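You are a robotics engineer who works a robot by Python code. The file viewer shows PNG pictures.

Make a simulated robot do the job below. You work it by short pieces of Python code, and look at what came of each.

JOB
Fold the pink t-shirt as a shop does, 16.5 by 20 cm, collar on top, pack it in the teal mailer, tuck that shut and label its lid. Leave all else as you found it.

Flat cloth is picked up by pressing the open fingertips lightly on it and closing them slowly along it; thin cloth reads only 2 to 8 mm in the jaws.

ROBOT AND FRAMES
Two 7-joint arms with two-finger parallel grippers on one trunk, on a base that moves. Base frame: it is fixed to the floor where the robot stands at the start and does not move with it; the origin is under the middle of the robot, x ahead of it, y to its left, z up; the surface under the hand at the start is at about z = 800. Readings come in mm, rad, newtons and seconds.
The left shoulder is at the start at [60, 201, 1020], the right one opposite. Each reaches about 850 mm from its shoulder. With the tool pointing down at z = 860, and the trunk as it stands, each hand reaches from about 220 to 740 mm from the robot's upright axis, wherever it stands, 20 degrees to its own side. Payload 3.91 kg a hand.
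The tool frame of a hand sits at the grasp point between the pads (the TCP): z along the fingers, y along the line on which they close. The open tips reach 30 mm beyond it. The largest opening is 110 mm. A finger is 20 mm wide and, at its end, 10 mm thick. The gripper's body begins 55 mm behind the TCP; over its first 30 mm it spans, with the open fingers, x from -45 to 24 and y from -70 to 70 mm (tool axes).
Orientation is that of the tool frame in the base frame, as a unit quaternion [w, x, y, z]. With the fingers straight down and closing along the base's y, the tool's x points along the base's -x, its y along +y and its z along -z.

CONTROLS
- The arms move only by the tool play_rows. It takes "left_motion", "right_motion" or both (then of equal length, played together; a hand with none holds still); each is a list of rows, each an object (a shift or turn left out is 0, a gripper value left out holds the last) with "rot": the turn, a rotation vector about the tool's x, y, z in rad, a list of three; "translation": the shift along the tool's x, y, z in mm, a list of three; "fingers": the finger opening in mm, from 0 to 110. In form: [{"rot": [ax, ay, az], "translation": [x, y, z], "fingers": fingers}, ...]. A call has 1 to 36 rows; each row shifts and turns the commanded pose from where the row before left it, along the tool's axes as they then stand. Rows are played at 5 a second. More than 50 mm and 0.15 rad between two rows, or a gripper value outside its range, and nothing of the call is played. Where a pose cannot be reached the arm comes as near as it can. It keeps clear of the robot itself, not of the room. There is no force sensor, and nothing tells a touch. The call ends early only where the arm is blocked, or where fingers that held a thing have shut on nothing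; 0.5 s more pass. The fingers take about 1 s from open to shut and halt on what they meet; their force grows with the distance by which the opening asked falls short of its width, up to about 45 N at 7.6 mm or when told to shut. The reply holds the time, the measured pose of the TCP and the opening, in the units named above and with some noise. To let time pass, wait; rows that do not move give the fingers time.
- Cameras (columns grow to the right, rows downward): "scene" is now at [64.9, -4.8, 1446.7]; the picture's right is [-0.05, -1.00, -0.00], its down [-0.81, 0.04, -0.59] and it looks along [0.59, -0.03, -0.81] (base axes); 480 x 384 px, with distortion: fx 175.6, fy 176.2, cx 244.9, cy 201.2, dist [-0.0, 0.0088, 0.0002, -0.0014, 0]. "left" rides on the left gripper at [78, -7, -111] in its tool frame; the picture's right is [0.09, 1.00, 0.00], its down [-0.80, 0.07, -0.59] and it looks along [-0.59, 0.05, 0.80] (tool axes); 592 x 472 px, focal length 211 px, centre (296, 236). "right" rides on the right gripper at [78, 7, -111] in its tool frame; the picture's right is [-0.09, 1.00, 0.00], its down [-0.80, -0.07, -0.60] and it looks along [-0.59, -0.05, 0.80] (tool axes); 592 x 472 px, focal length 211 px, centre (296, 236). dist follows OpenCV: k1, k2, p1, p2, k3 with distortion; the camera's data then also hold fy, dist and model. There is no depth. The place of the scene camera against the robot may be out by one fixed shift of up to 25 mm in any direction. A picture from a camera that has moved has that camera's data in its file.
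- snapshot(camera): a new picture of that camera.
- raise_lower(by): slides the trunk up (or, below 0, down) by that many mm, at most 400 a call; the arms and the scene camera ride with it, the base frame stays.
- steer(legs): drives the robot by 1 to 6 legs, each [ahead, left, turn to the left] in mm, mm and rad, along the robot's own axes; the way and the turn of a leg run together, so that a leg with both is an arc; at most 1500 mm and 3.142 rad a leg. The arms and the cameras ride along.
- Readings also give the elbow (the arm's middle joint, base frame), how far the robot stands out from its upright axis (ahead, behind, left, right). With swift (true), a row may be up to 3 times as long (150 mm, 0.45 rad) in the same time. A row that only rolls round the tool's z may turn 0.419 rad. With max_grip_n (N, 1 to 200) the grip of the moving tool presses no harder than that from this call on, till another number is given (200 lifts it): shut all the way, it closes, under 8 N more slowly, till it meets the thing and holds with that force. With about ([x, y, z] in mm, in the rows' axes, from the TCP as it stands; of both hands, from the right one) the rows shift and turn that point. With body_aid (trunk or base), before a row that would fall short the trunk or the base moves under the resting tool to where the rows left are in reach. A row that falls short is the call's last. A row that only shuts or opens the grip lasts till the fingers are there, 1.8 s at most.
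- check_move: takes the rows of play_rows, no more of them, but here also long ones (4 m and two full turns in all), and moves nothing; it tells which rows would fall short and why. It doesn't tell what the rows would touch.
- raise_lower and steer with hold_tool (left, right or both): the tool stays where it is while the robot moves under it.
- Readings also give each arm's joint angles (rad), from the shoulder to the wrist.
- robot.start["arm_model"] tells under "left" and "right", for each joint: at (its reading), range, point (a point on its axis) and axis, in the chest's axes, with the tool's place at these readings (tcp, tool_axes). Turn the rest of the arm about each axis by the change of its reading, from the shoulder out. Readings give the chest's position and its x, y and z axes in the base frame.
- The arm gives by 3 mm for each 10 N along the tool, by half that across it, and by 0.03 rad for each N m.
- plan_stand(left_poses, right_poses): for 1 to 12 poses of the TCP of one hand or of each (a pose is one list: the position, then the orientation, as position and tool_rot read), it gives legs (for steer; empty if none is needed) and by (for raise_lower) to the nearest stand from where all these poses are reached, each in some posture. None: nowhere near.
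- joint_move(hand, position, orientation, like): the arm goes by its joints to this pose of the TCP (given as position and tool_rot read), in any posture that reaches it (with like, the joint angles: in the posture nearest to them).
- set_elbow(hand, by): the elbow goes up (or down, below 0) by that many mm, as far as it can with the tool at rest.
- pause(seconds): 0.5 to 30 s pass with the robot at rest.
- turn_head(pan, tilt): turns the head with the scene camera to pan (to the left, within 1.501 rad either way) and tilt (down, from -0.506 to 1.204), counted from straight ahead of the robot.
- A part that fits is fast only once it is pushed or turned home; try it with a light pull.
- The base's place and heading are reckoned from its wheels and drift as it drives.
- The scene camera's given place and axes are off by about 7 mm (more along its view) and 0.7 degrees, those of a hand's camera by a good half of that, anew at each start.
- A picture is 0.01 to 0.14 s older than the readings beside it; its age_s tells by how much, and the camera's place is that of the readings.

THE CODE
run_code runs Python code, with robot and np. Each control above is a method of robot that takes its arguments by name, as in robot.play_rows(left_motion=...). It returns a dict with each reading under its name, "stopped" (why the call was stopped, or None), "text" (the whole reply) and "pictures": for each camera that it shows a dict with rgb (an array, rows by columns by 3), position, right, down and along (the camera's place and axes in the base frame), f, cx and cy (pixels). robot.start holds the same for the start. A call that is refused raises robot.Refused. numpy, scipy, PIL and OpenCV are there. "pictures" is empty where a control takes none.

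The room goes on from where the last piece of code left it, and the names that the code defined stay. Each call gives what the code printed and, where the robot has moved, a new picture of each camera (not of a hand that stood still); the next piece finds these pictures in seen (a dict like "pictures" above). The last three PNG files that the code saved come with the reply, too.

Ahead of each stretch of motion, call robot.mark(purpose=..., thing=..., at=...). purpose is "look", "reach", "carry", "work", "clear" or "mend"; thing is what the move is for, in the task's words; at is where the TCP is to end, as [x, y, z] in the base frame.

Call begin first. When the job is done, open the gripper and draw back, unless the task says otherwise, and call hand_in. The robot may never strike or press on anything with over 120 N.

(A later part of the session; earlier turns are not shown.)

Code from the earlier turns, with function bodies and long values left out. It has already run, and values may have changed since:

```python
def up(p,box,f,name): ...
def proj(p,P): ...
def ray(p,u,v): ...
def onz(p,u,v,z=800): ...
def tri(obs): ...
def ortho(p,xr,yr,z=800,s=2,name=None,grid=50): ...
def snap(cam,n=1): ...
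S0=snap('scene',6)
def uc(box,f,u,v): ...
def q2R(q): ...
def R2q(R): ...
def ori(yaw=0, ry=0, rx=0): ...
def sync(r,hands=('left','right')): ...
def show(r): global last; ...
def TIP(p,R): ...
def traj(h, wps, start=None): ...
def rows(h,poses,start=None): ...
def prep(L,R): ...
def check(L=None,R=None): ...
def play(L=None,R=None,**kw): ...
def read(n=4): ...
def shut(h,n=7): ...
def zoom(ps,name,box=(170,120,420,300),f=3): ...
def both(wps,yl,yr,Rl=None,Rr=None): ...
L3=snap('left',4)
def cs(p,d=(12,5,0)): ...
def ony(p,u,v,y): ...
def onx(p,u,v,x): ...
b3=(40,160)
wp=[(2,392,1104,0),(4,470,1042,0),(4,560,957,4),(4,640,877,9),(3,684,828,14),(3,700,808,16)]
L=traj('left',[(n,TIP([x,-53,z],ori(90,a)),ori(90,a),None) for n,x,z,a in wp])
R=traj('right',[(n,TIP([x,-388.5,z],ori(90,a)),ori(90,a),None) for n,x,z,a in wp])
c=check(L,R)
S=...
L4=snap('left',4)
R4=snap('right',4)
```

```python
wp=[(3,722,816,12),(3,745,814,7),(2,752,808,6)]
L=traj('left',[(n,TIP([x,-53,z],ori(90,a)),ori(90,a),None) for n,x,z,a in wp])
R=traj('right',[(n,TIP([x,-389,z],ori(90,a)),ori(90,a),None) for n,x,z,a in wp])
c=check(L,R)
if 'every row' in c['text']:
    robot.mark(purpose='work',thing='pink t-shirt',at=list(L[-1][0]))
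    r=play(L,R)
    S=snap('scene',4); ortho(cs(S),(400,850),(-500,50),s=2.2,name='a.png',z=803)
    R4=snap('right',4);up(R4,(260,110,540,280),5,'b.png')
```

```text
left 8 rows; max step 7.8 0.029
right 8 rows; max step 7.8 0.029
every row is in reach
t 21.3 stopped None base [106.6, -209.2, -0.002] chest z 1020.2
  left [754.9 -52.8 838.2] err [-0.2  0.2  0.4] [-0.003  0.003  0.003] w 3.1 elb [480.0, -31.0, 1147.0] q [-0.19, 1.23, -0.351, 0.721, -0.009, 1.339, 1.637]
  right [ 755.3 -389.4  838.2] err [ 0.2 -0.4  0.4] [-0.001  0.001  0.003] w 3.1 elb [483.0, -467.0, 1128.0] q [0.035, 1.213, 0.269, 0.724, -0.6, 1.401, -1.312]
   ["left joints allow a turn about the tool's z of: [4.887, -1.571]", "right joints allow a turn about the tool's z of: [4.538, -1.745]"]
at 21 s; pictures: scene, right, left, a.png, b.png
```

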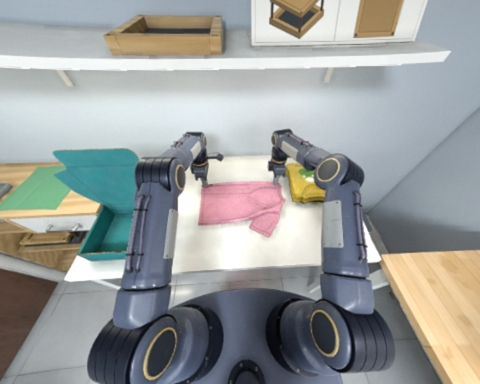

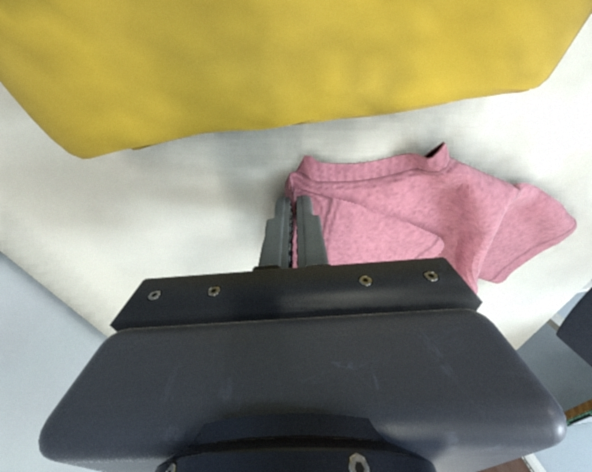

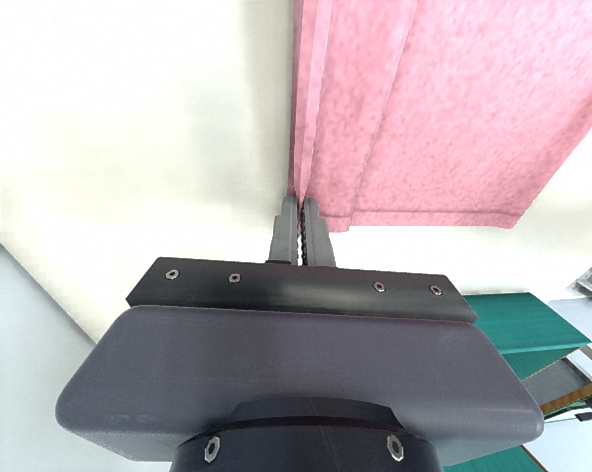

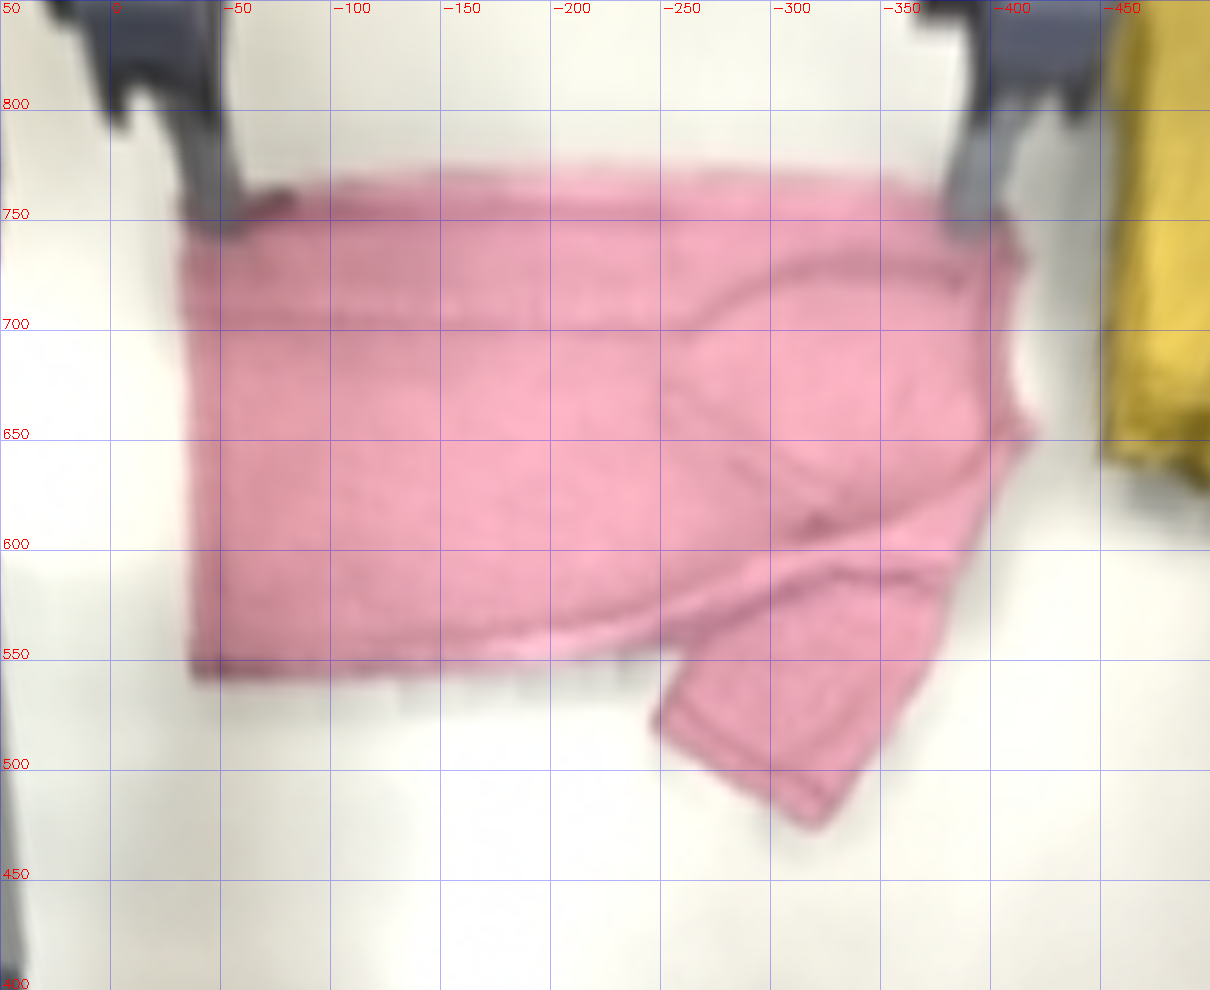

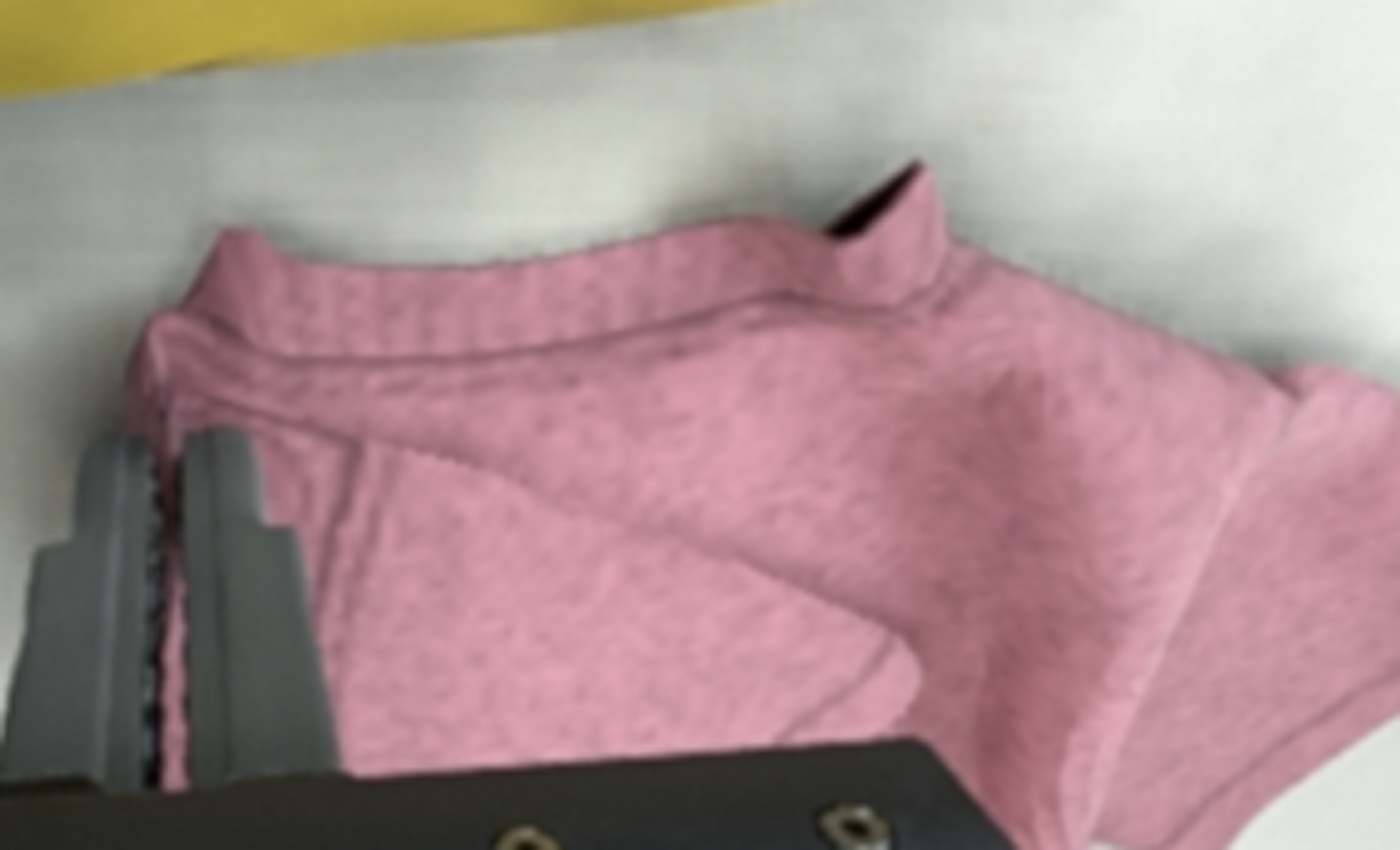

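```python
def rel(h,y,xe,ye,w):
    return traj(h,[(2,TIP([753,y,809],ori(90,6)),None,22),(3,TIP([775,y,820],ori(90,3)),ori(90,3),22),(3,[765,y,885],ori(90,0),None),(5,[660,(y+ye)/2,915],None,w),(5,[xe,ye,880],None,w)])
L=rel('left',-53,557,-60,32);R=rel('right',-389,512,-310,40)
c=check(L,R)
if 'every row' in c['text']:
    robot.mark(purpose='clear',thing='pink t-shirt',at=[765,-53,885])
    play(L[:8],R[:8])
    S=snap('scene',4); ortho(cs(S),(400,850),(-500,50),s=2.2,name='a.png',z=803)
    L5=snap('left',3);R5=snap('right',3)
    ortho(L5,(450,850),(-200,50),s=2.5,name='b.png',z=803,grid=20);ortho(R5,(450,850),(-500,-250),s=2.5,name='c.png',z=803,grid=20)
```

```text
left 18 rows; max step 26.2 0.017
right 18 rows; max step 36.2 0.017
every row is in reach
t 24.4 stopped None base [106.6, -209.2, -0.002] chest z 1020.1
  left [764.2 -53.1 885. ] err [-0.8 -0.1  0. ] [-0.001  0.001  0.003] w 22.1 elb [463.0, -30.0, 1181.9] q [-0.237, 1.122, -0.363, 0.794, -0.021, 1.276, 1.646]
  right [ 764.1 -389.3  885.4] err [-0.9 -0.3  0.4] [-0.    -0.003 -0.   ] w 22.1 elb [468.0, -472.9, 1162.0] q [0.017, 1.101, 0.271, 0.799, -0.606, 1.344, -1.292]
   ["left joints allow a turn about the tool's z of: [4.887, -1.571]", "right joints allow a turn about the tool's z of: [4.538, -1.745]"]
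at 24 s; pictures: scene, right, left, a.png, b.png, c.png
```

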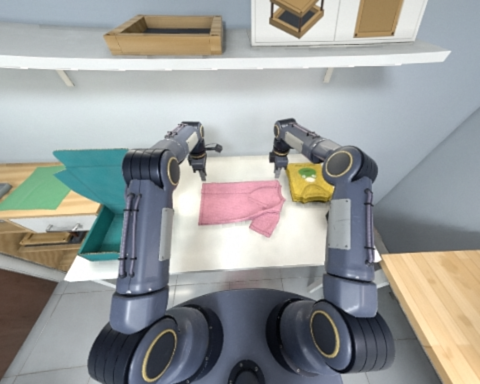

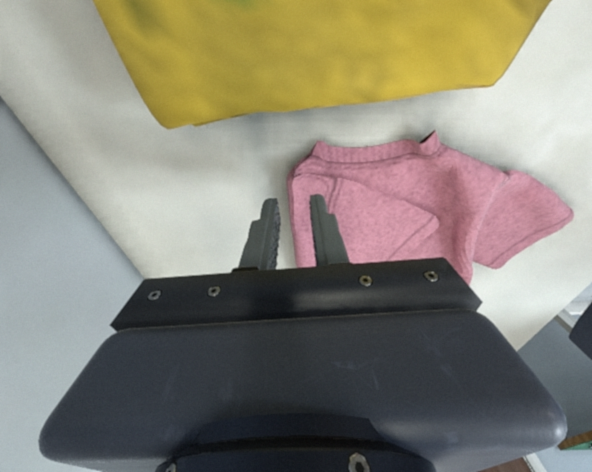

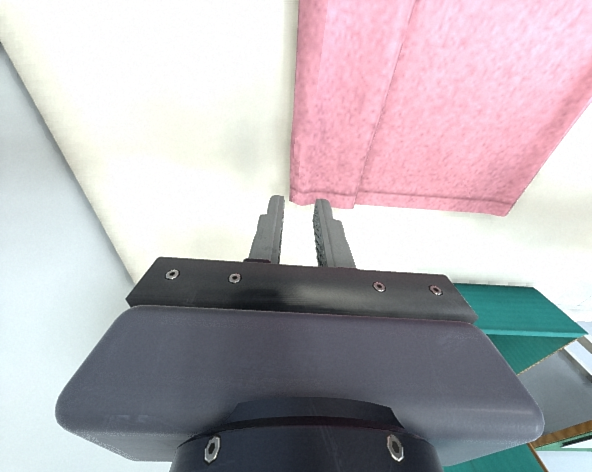

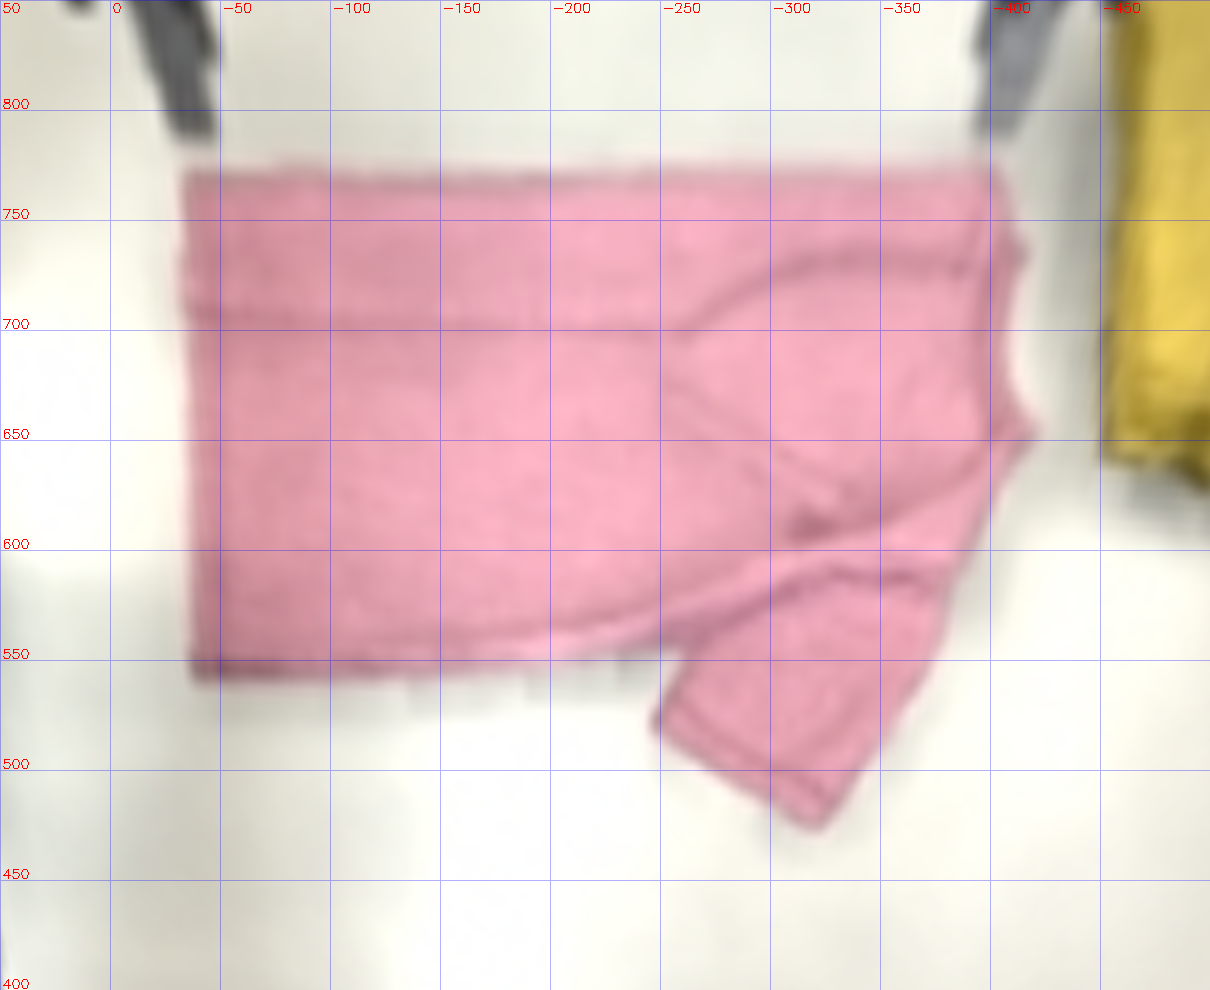

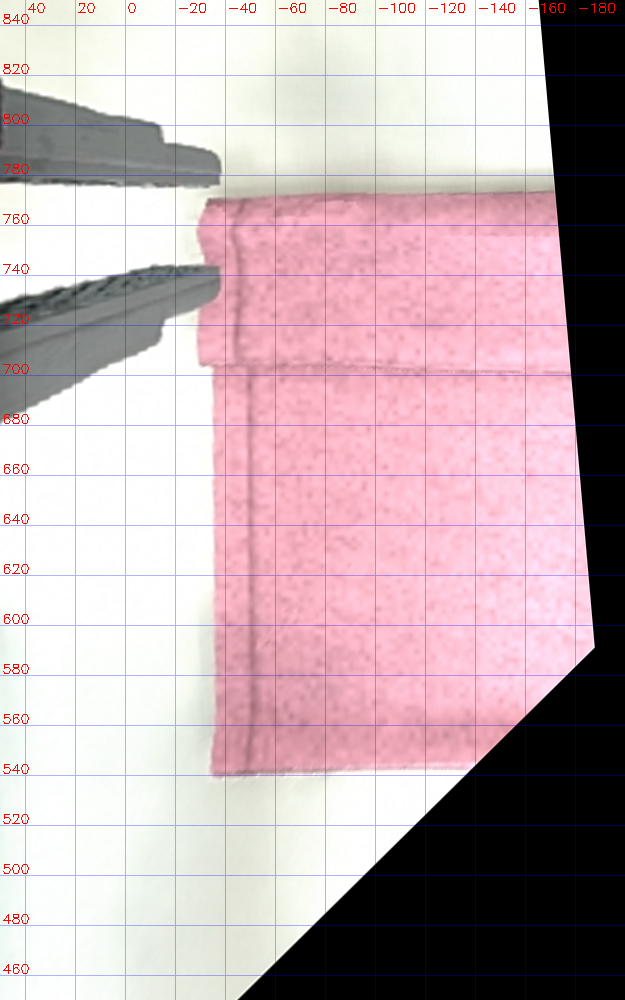

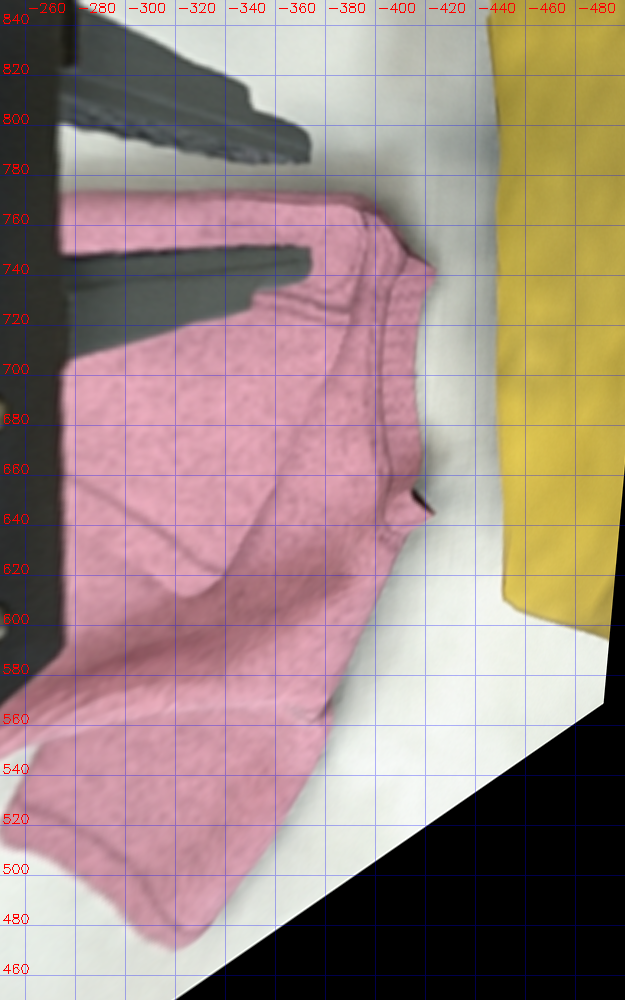

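```python
L=traj('left',[(4,[660,-57,890],None,26),(5,[560,-58,852],None,26)])
R=traj('right',[(4,[640,-355,900],None,36),(5,[511,-322,860],None,36)])
robot.mark(purpose='reach',thing='pink t-shirt',at=[559,-58,830])
play(L,R)
L6=snap('left',3);R6=snap('right',3)
ortho(L6,(450,800),(-200,20),s=3,name='b.png',z=803,grid=20);ortho(R6,(420,800),(-450,-200),s=3,name='c.png',z=803,grid=20)
```

```text
t 26.8 stopped None base [106.6, -209.2, -0.002] chest z 1020.7
  left [559.2 -57.9 852.4] err [-0.8  0.1  0.4] [-0.001  0.004  0.003] w 25.2 elb [361.0, -18.0, 1298.0] q [-0.476, 0.702, -0.45, 1.84, -0.094, 0.695, 1.761]
  right [ 509.7 -321.5  861.1] err [-1.3  0.5  1.1] [0.001 0.001 0.003] w 36.0 elb [364.0, -492.0, 1285.0] q [-0.094, 0.623, 0.257, 1.986, -0.709, 0.796, -0.691]
   ["left joints allow a turn about the tool's z of: [5.585, -2.269]", "right joints allow a turn about the tool's z of: [5.236, -2.618]"]
at 27 s; pictures: scene, right, left, b.png, c.png
```

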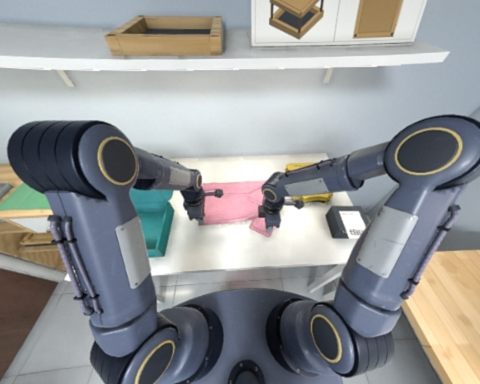

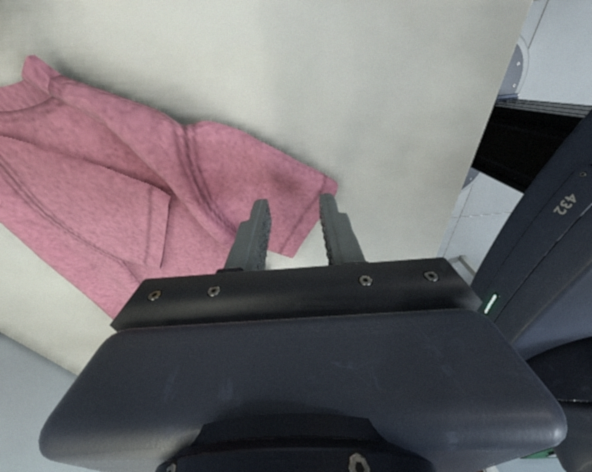

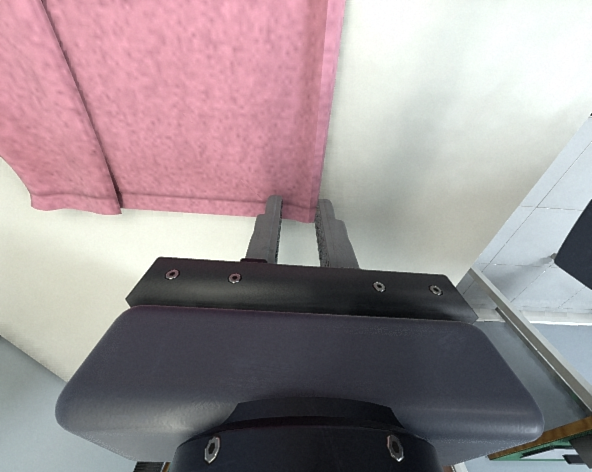

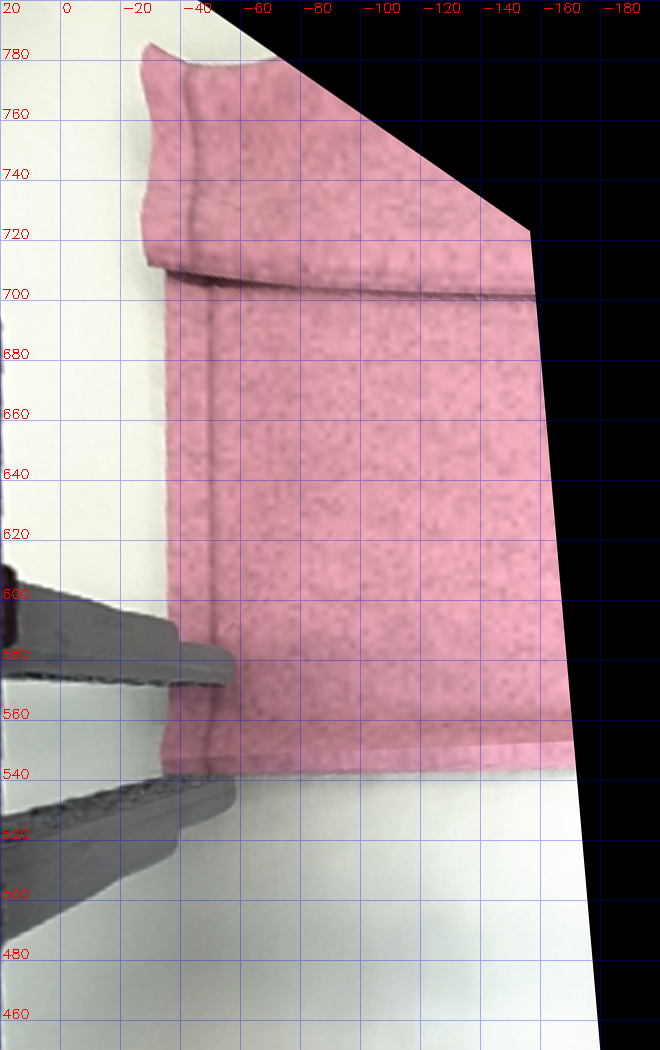

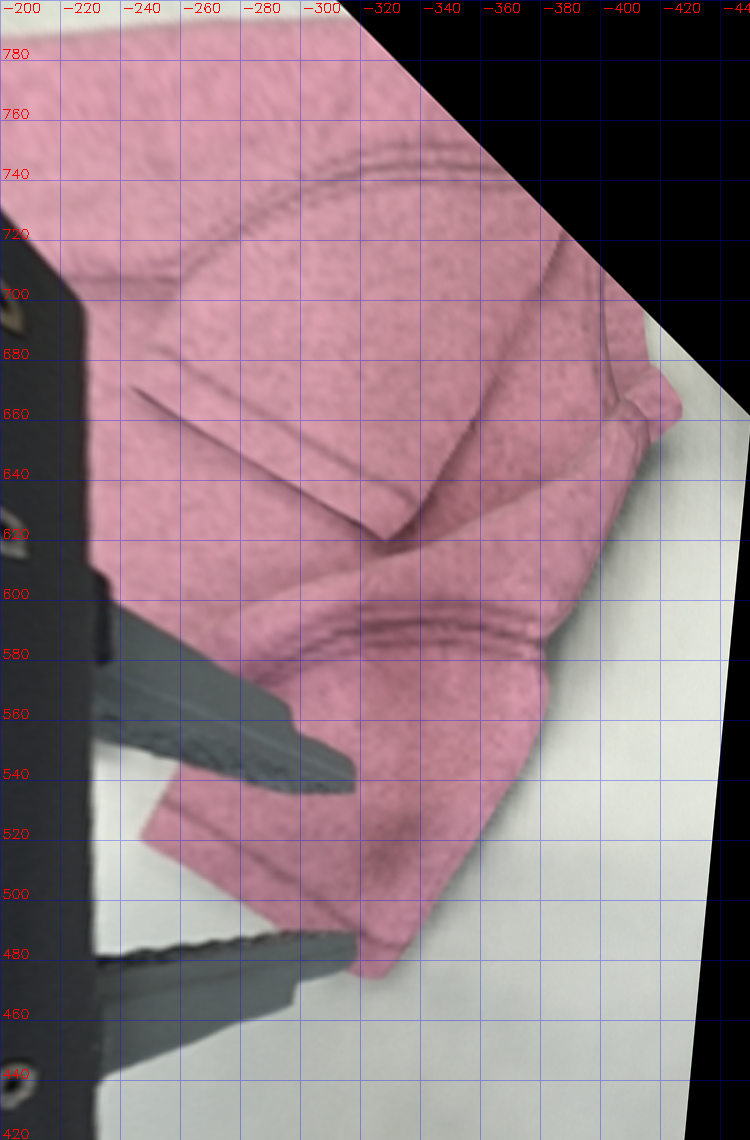

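```python
L=traj('left',[(3,[560,-58,835],None,None),(2,[560,-58,830.5],None,None)])
R=traj('right',[(3,[509,-322,835],None,None),(2,[509,-322,830],None,None)])
play(L,R)
robot.mark(purpose='work',thing='pink t-shirt',at=[560,-58,830])
play(shut('left',5),shut('right',5))
zoom([snap('left',2),snap('right',2)],'a.png')
```

```text
t 28.1 stopped None base [106.6, -209.2, -0.002] chest z 1020.9
  left [558.8 -57.9 832.3] err [-1.2  0.1  1.8] [0.    0.003 0.003] w 25.2 elb [374.0, -23.0, 1288.0] q [-0.454, 0.749, -0.442, 1.845, -0.084, 0.639, 1.752]
  right [ 507.4 -321.4  832.2] err [-1.6  0.6  2.2] [0.003 0.    0.003] w 36.0 elb [381.0, -484.0, 1273.0] q [-0.101, 0.691, 0.211, 2.002, -0.766, 0.714, -0.646]
   ["left joints allow a turn about the tool's z of: [5.585, -2.269]", "right joints allow a turn about the tool's z of: [5.236, -2.618]"]
t 30.8 stopped None base [106.6, -209.2, -0.002] chest z 1020.7
  left [558.9 -57.9 832.5] err [-1.1  0.1  2. ] [0.006 0.006 0.003] w 2.0 elb [373.0, -22.0, 1289.0] q [-0.452, 0.745, -0.44, 1.848, -0.084, 0.634, 1.749]
  right [ 508.2 -321.8  832.2] err [-0.8  0.2  2.2] [-0.001 -0.007  0.003] w 3.1 elb [381.0, -486.0, 1272.0] q [-0.093, 0.691, 0.216, 1.998, -0.759, 0.716, -0.658]
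   ["left joints allow a turn about the tool's z of: [5.585, -2.269]", "right joints allow a turn about the tool's z of: [5.236, -2.618]"]
at 31 s; pictures: scene, right, left, a.png
```

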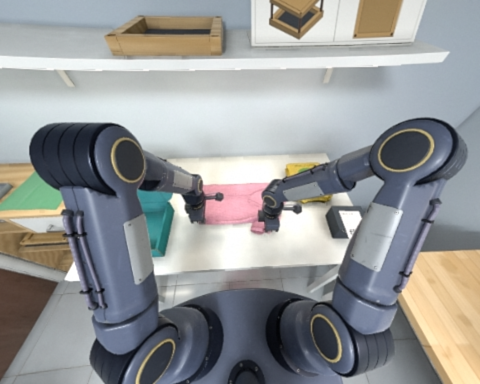

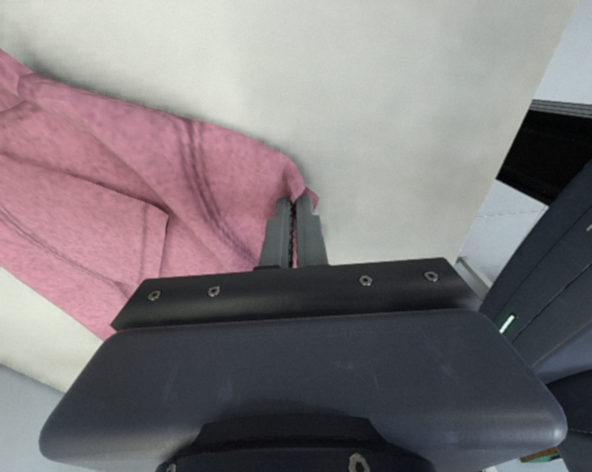

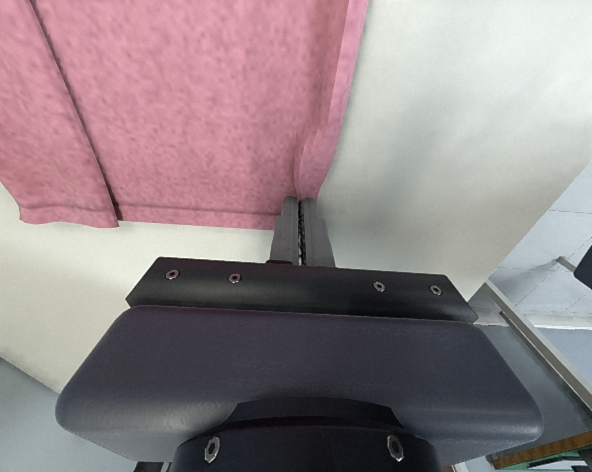

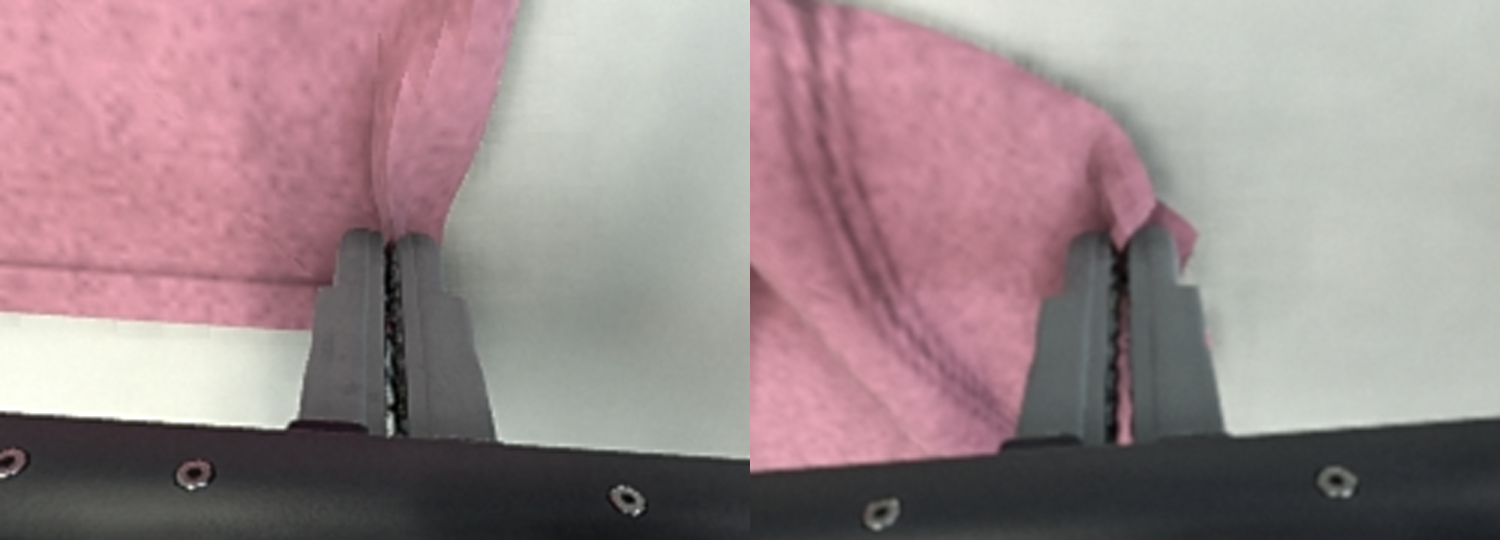

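```python
S=snap('scene',4); ortho(cs(S),(400,850),(-500,50),s=2.2,name='a.png',z=803)
L7=snap('left',3);R7=snap('right',3)
ortho(L7,(450,800),(-200,20),s=3,name='b.png',z=803,grid=20);ortho(R7,(420,800),(-450,-200),s=3,name='c.png',z=803,grid=20)
```

```text
at 31 s; pictures: a.png, b.png, c.png
```

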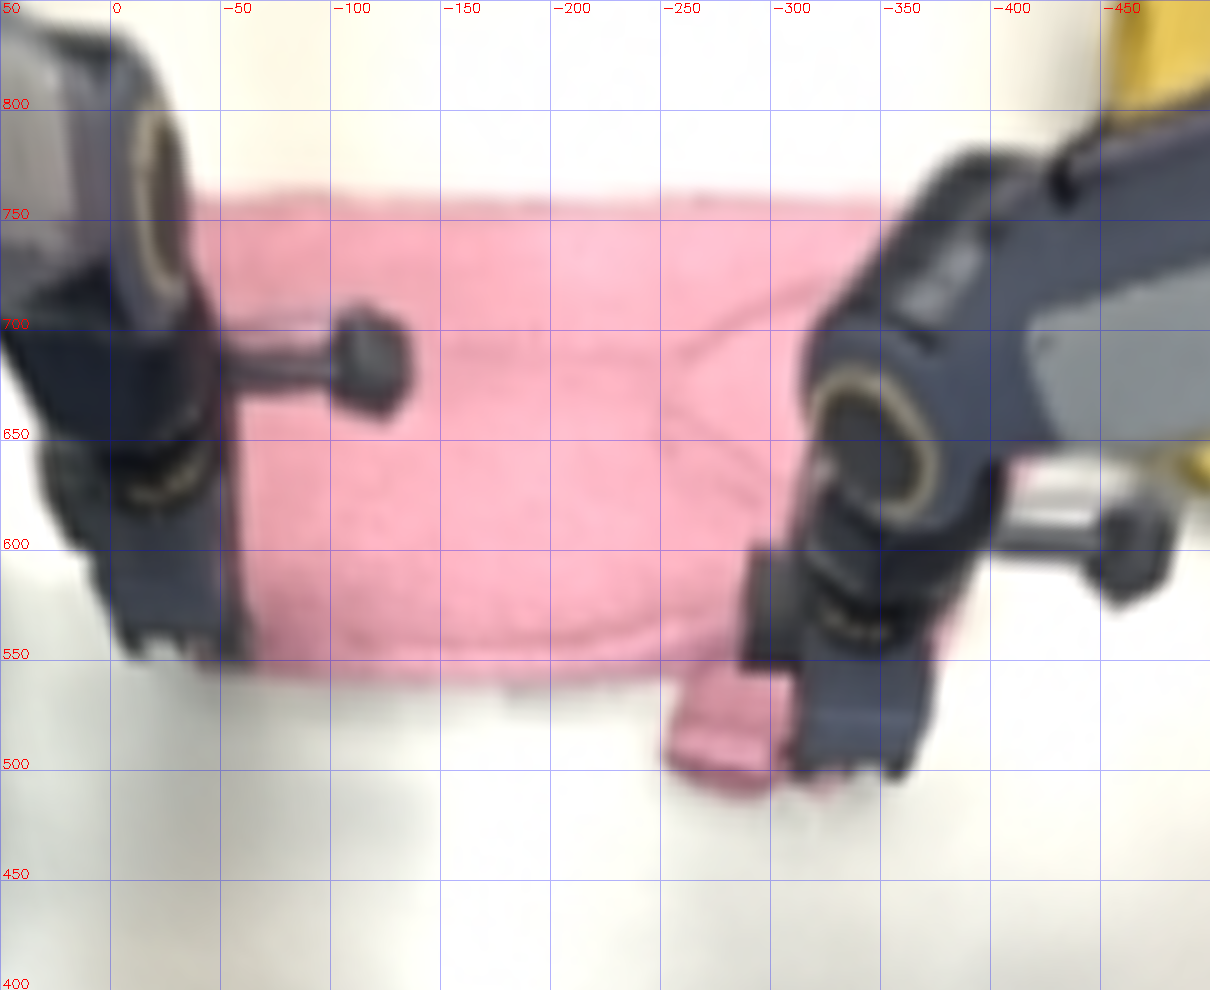

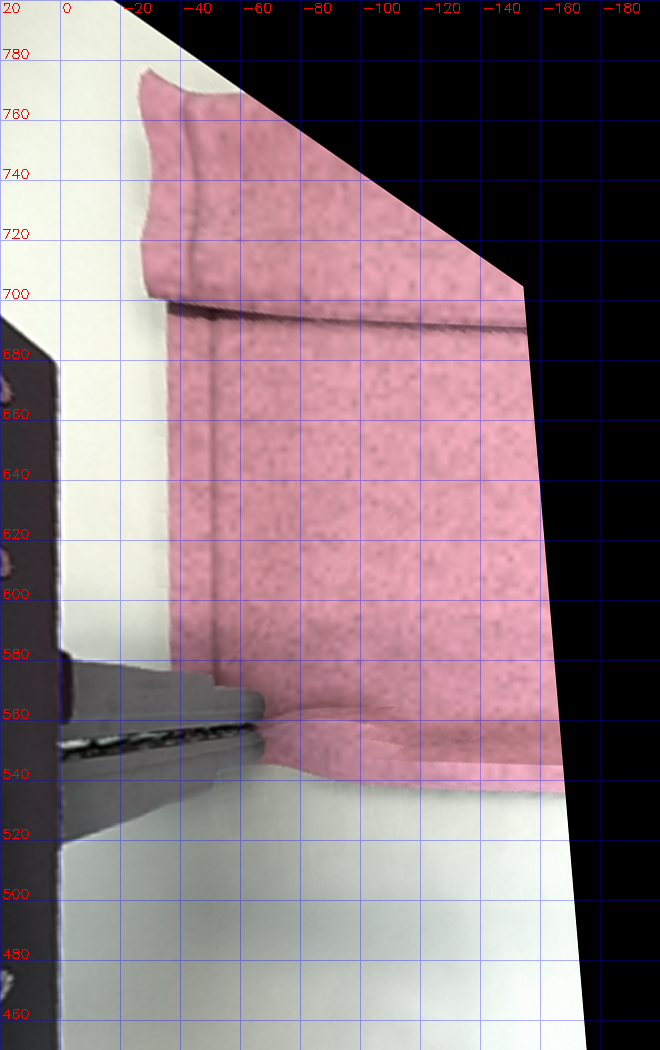

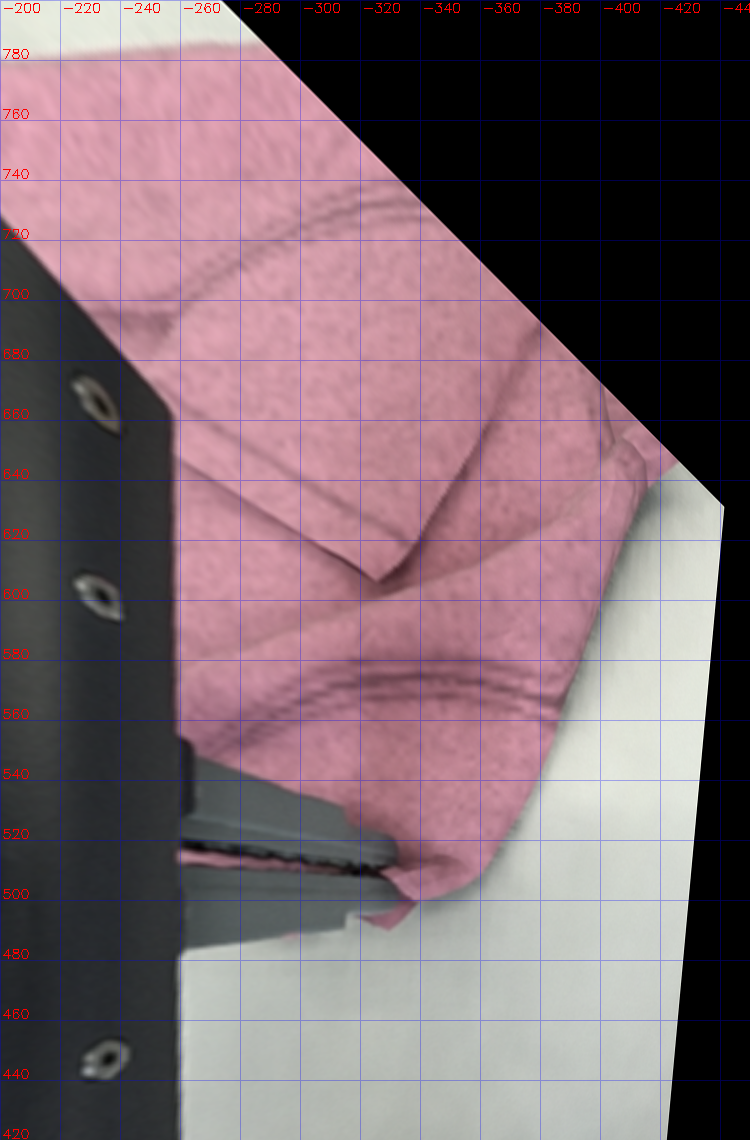

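```python
def arc(h,xf,y0,y1,r0,r1,hh,z1,a1,n=16):
    out=[]
    for i in range(1,n+1):
        u=i/n; u=0.5*u+0.5*(3*u*u-2*u**3); th=np.pi*u
        r=r0+(r1-r0)*u; R_=ori(90,a1*max(0,(u-.3)/.7))
        out.append([TIP([xf-r*np.cos(th),y0+(y1-y0)*min(1,2*u),802+hh*np.sin(th)+(z1-802)*u],R_),R_,0.])
    return out
L=arc('left',596,-58,-57,36,32,30,813,28); R=arc('right',596,-322,-327,88,96,88,818,20)
c=check(L,R)
if 'every row' in c['text']:
    robot.mark(purpose='work',thing='pink t-shirt',at=list(L[-1][0]))
    play(L,R)
    S=snap('scene',4); ortho(cs(S),(450,850),(-500,50),s=2.2,name='a.png',z=806)
    L7=snap('left',3);R7=snap('right',3)
    ortho(L7,(500,820),(-200,20),s=3,name='b.png',z=806,grid=20);ortho(R7,(500,820),(-450,-200),s=3,name='c.png',z=806,grid=20)
```

```text
left 16 rows; max step 10.1 0.054
right 16 rows; max step 23.6 0.039
every row is in reach
t 34.4 stopped None base [106.6, -209.2, -0.002] chest z 1020.7
  left [641.2 -57.1 839.5] err [-0.9 -0.1  0. ] [-0.001  0.001  0.003] w 2.0 elb [465.0, -33.0, 1179.0] q [-0.241, 1.14, -0.365, 1.011, 0.021, 1.532, 1.646]
  right [ 700.7 -326.8  846.7] err [-1.6  0.2  0.5] [ 0.002 -0.     0.001] w 2.9 elb [487.0, -435.0, 1126.9] q [-0.058, 1.25, 0.271, 0.733, -0.508, 1.614, -1.215]
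   ["left joints allow a turn about the tool's z of: [5.061, -1.745]", "right joints allow a turn about the tool's z of: [4.538, -1.92]"]
at 40 s; pictures: scene, right, left, a.png, b.png, c.png
```

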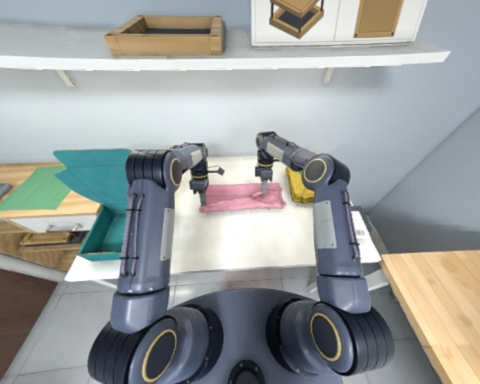

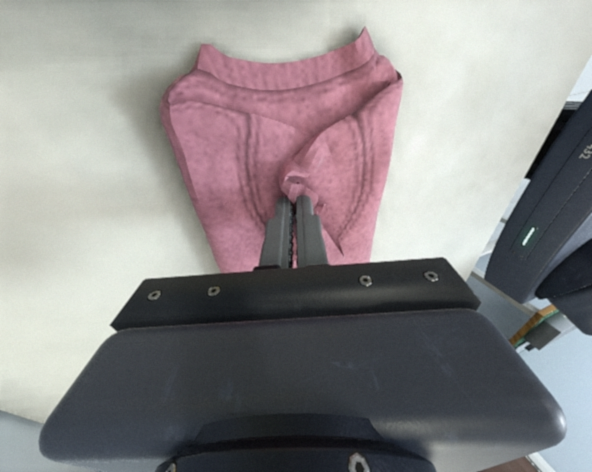

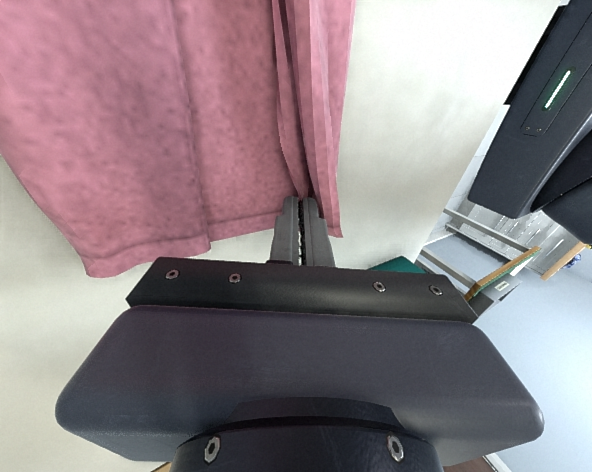

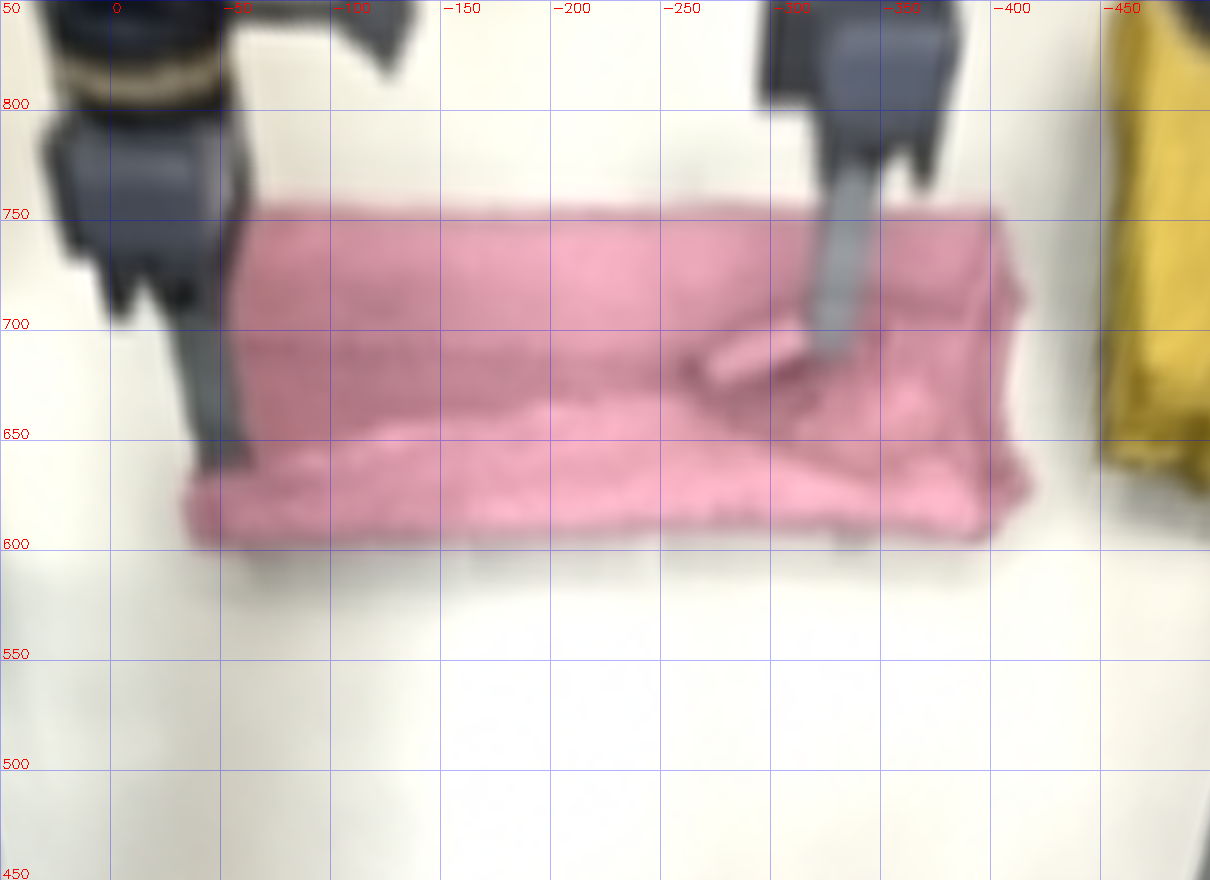

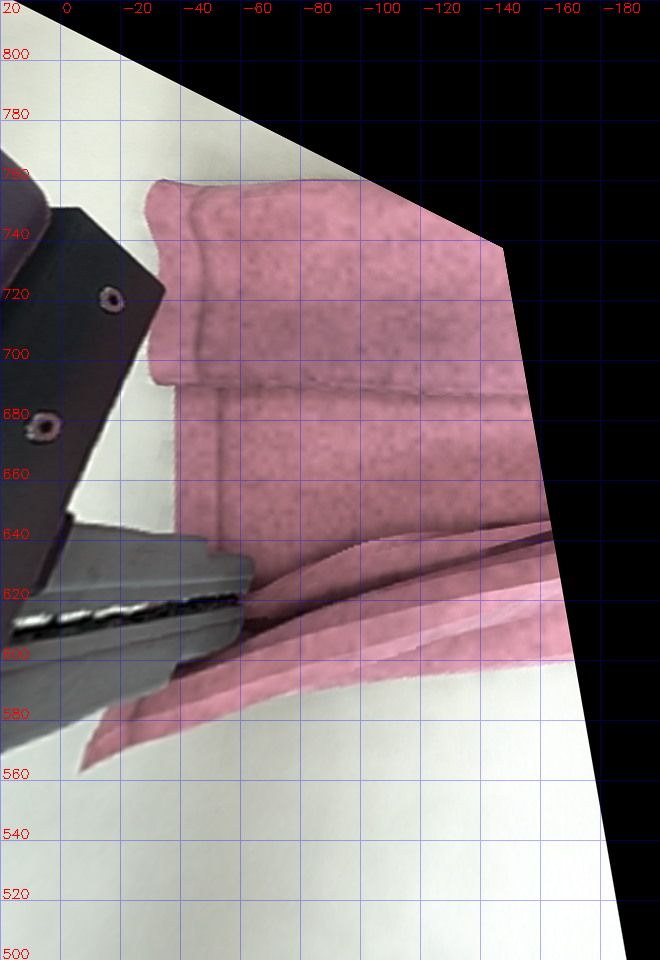

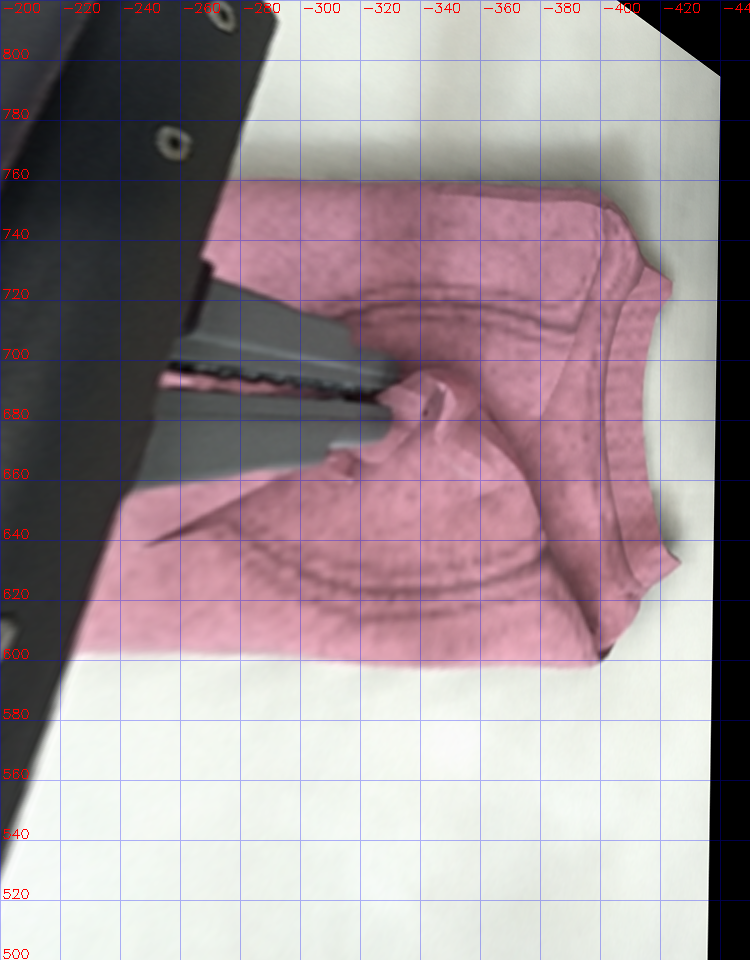

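```python
up(L7,(220,0,400,280),4.5,'a.png')
up(S,(190,170,295,225),12,'b.png')
up(R7,(140,10,430,280),4,'c.png')
```

```text
at 40 s; pictures: a.png, b.png, c.png
```

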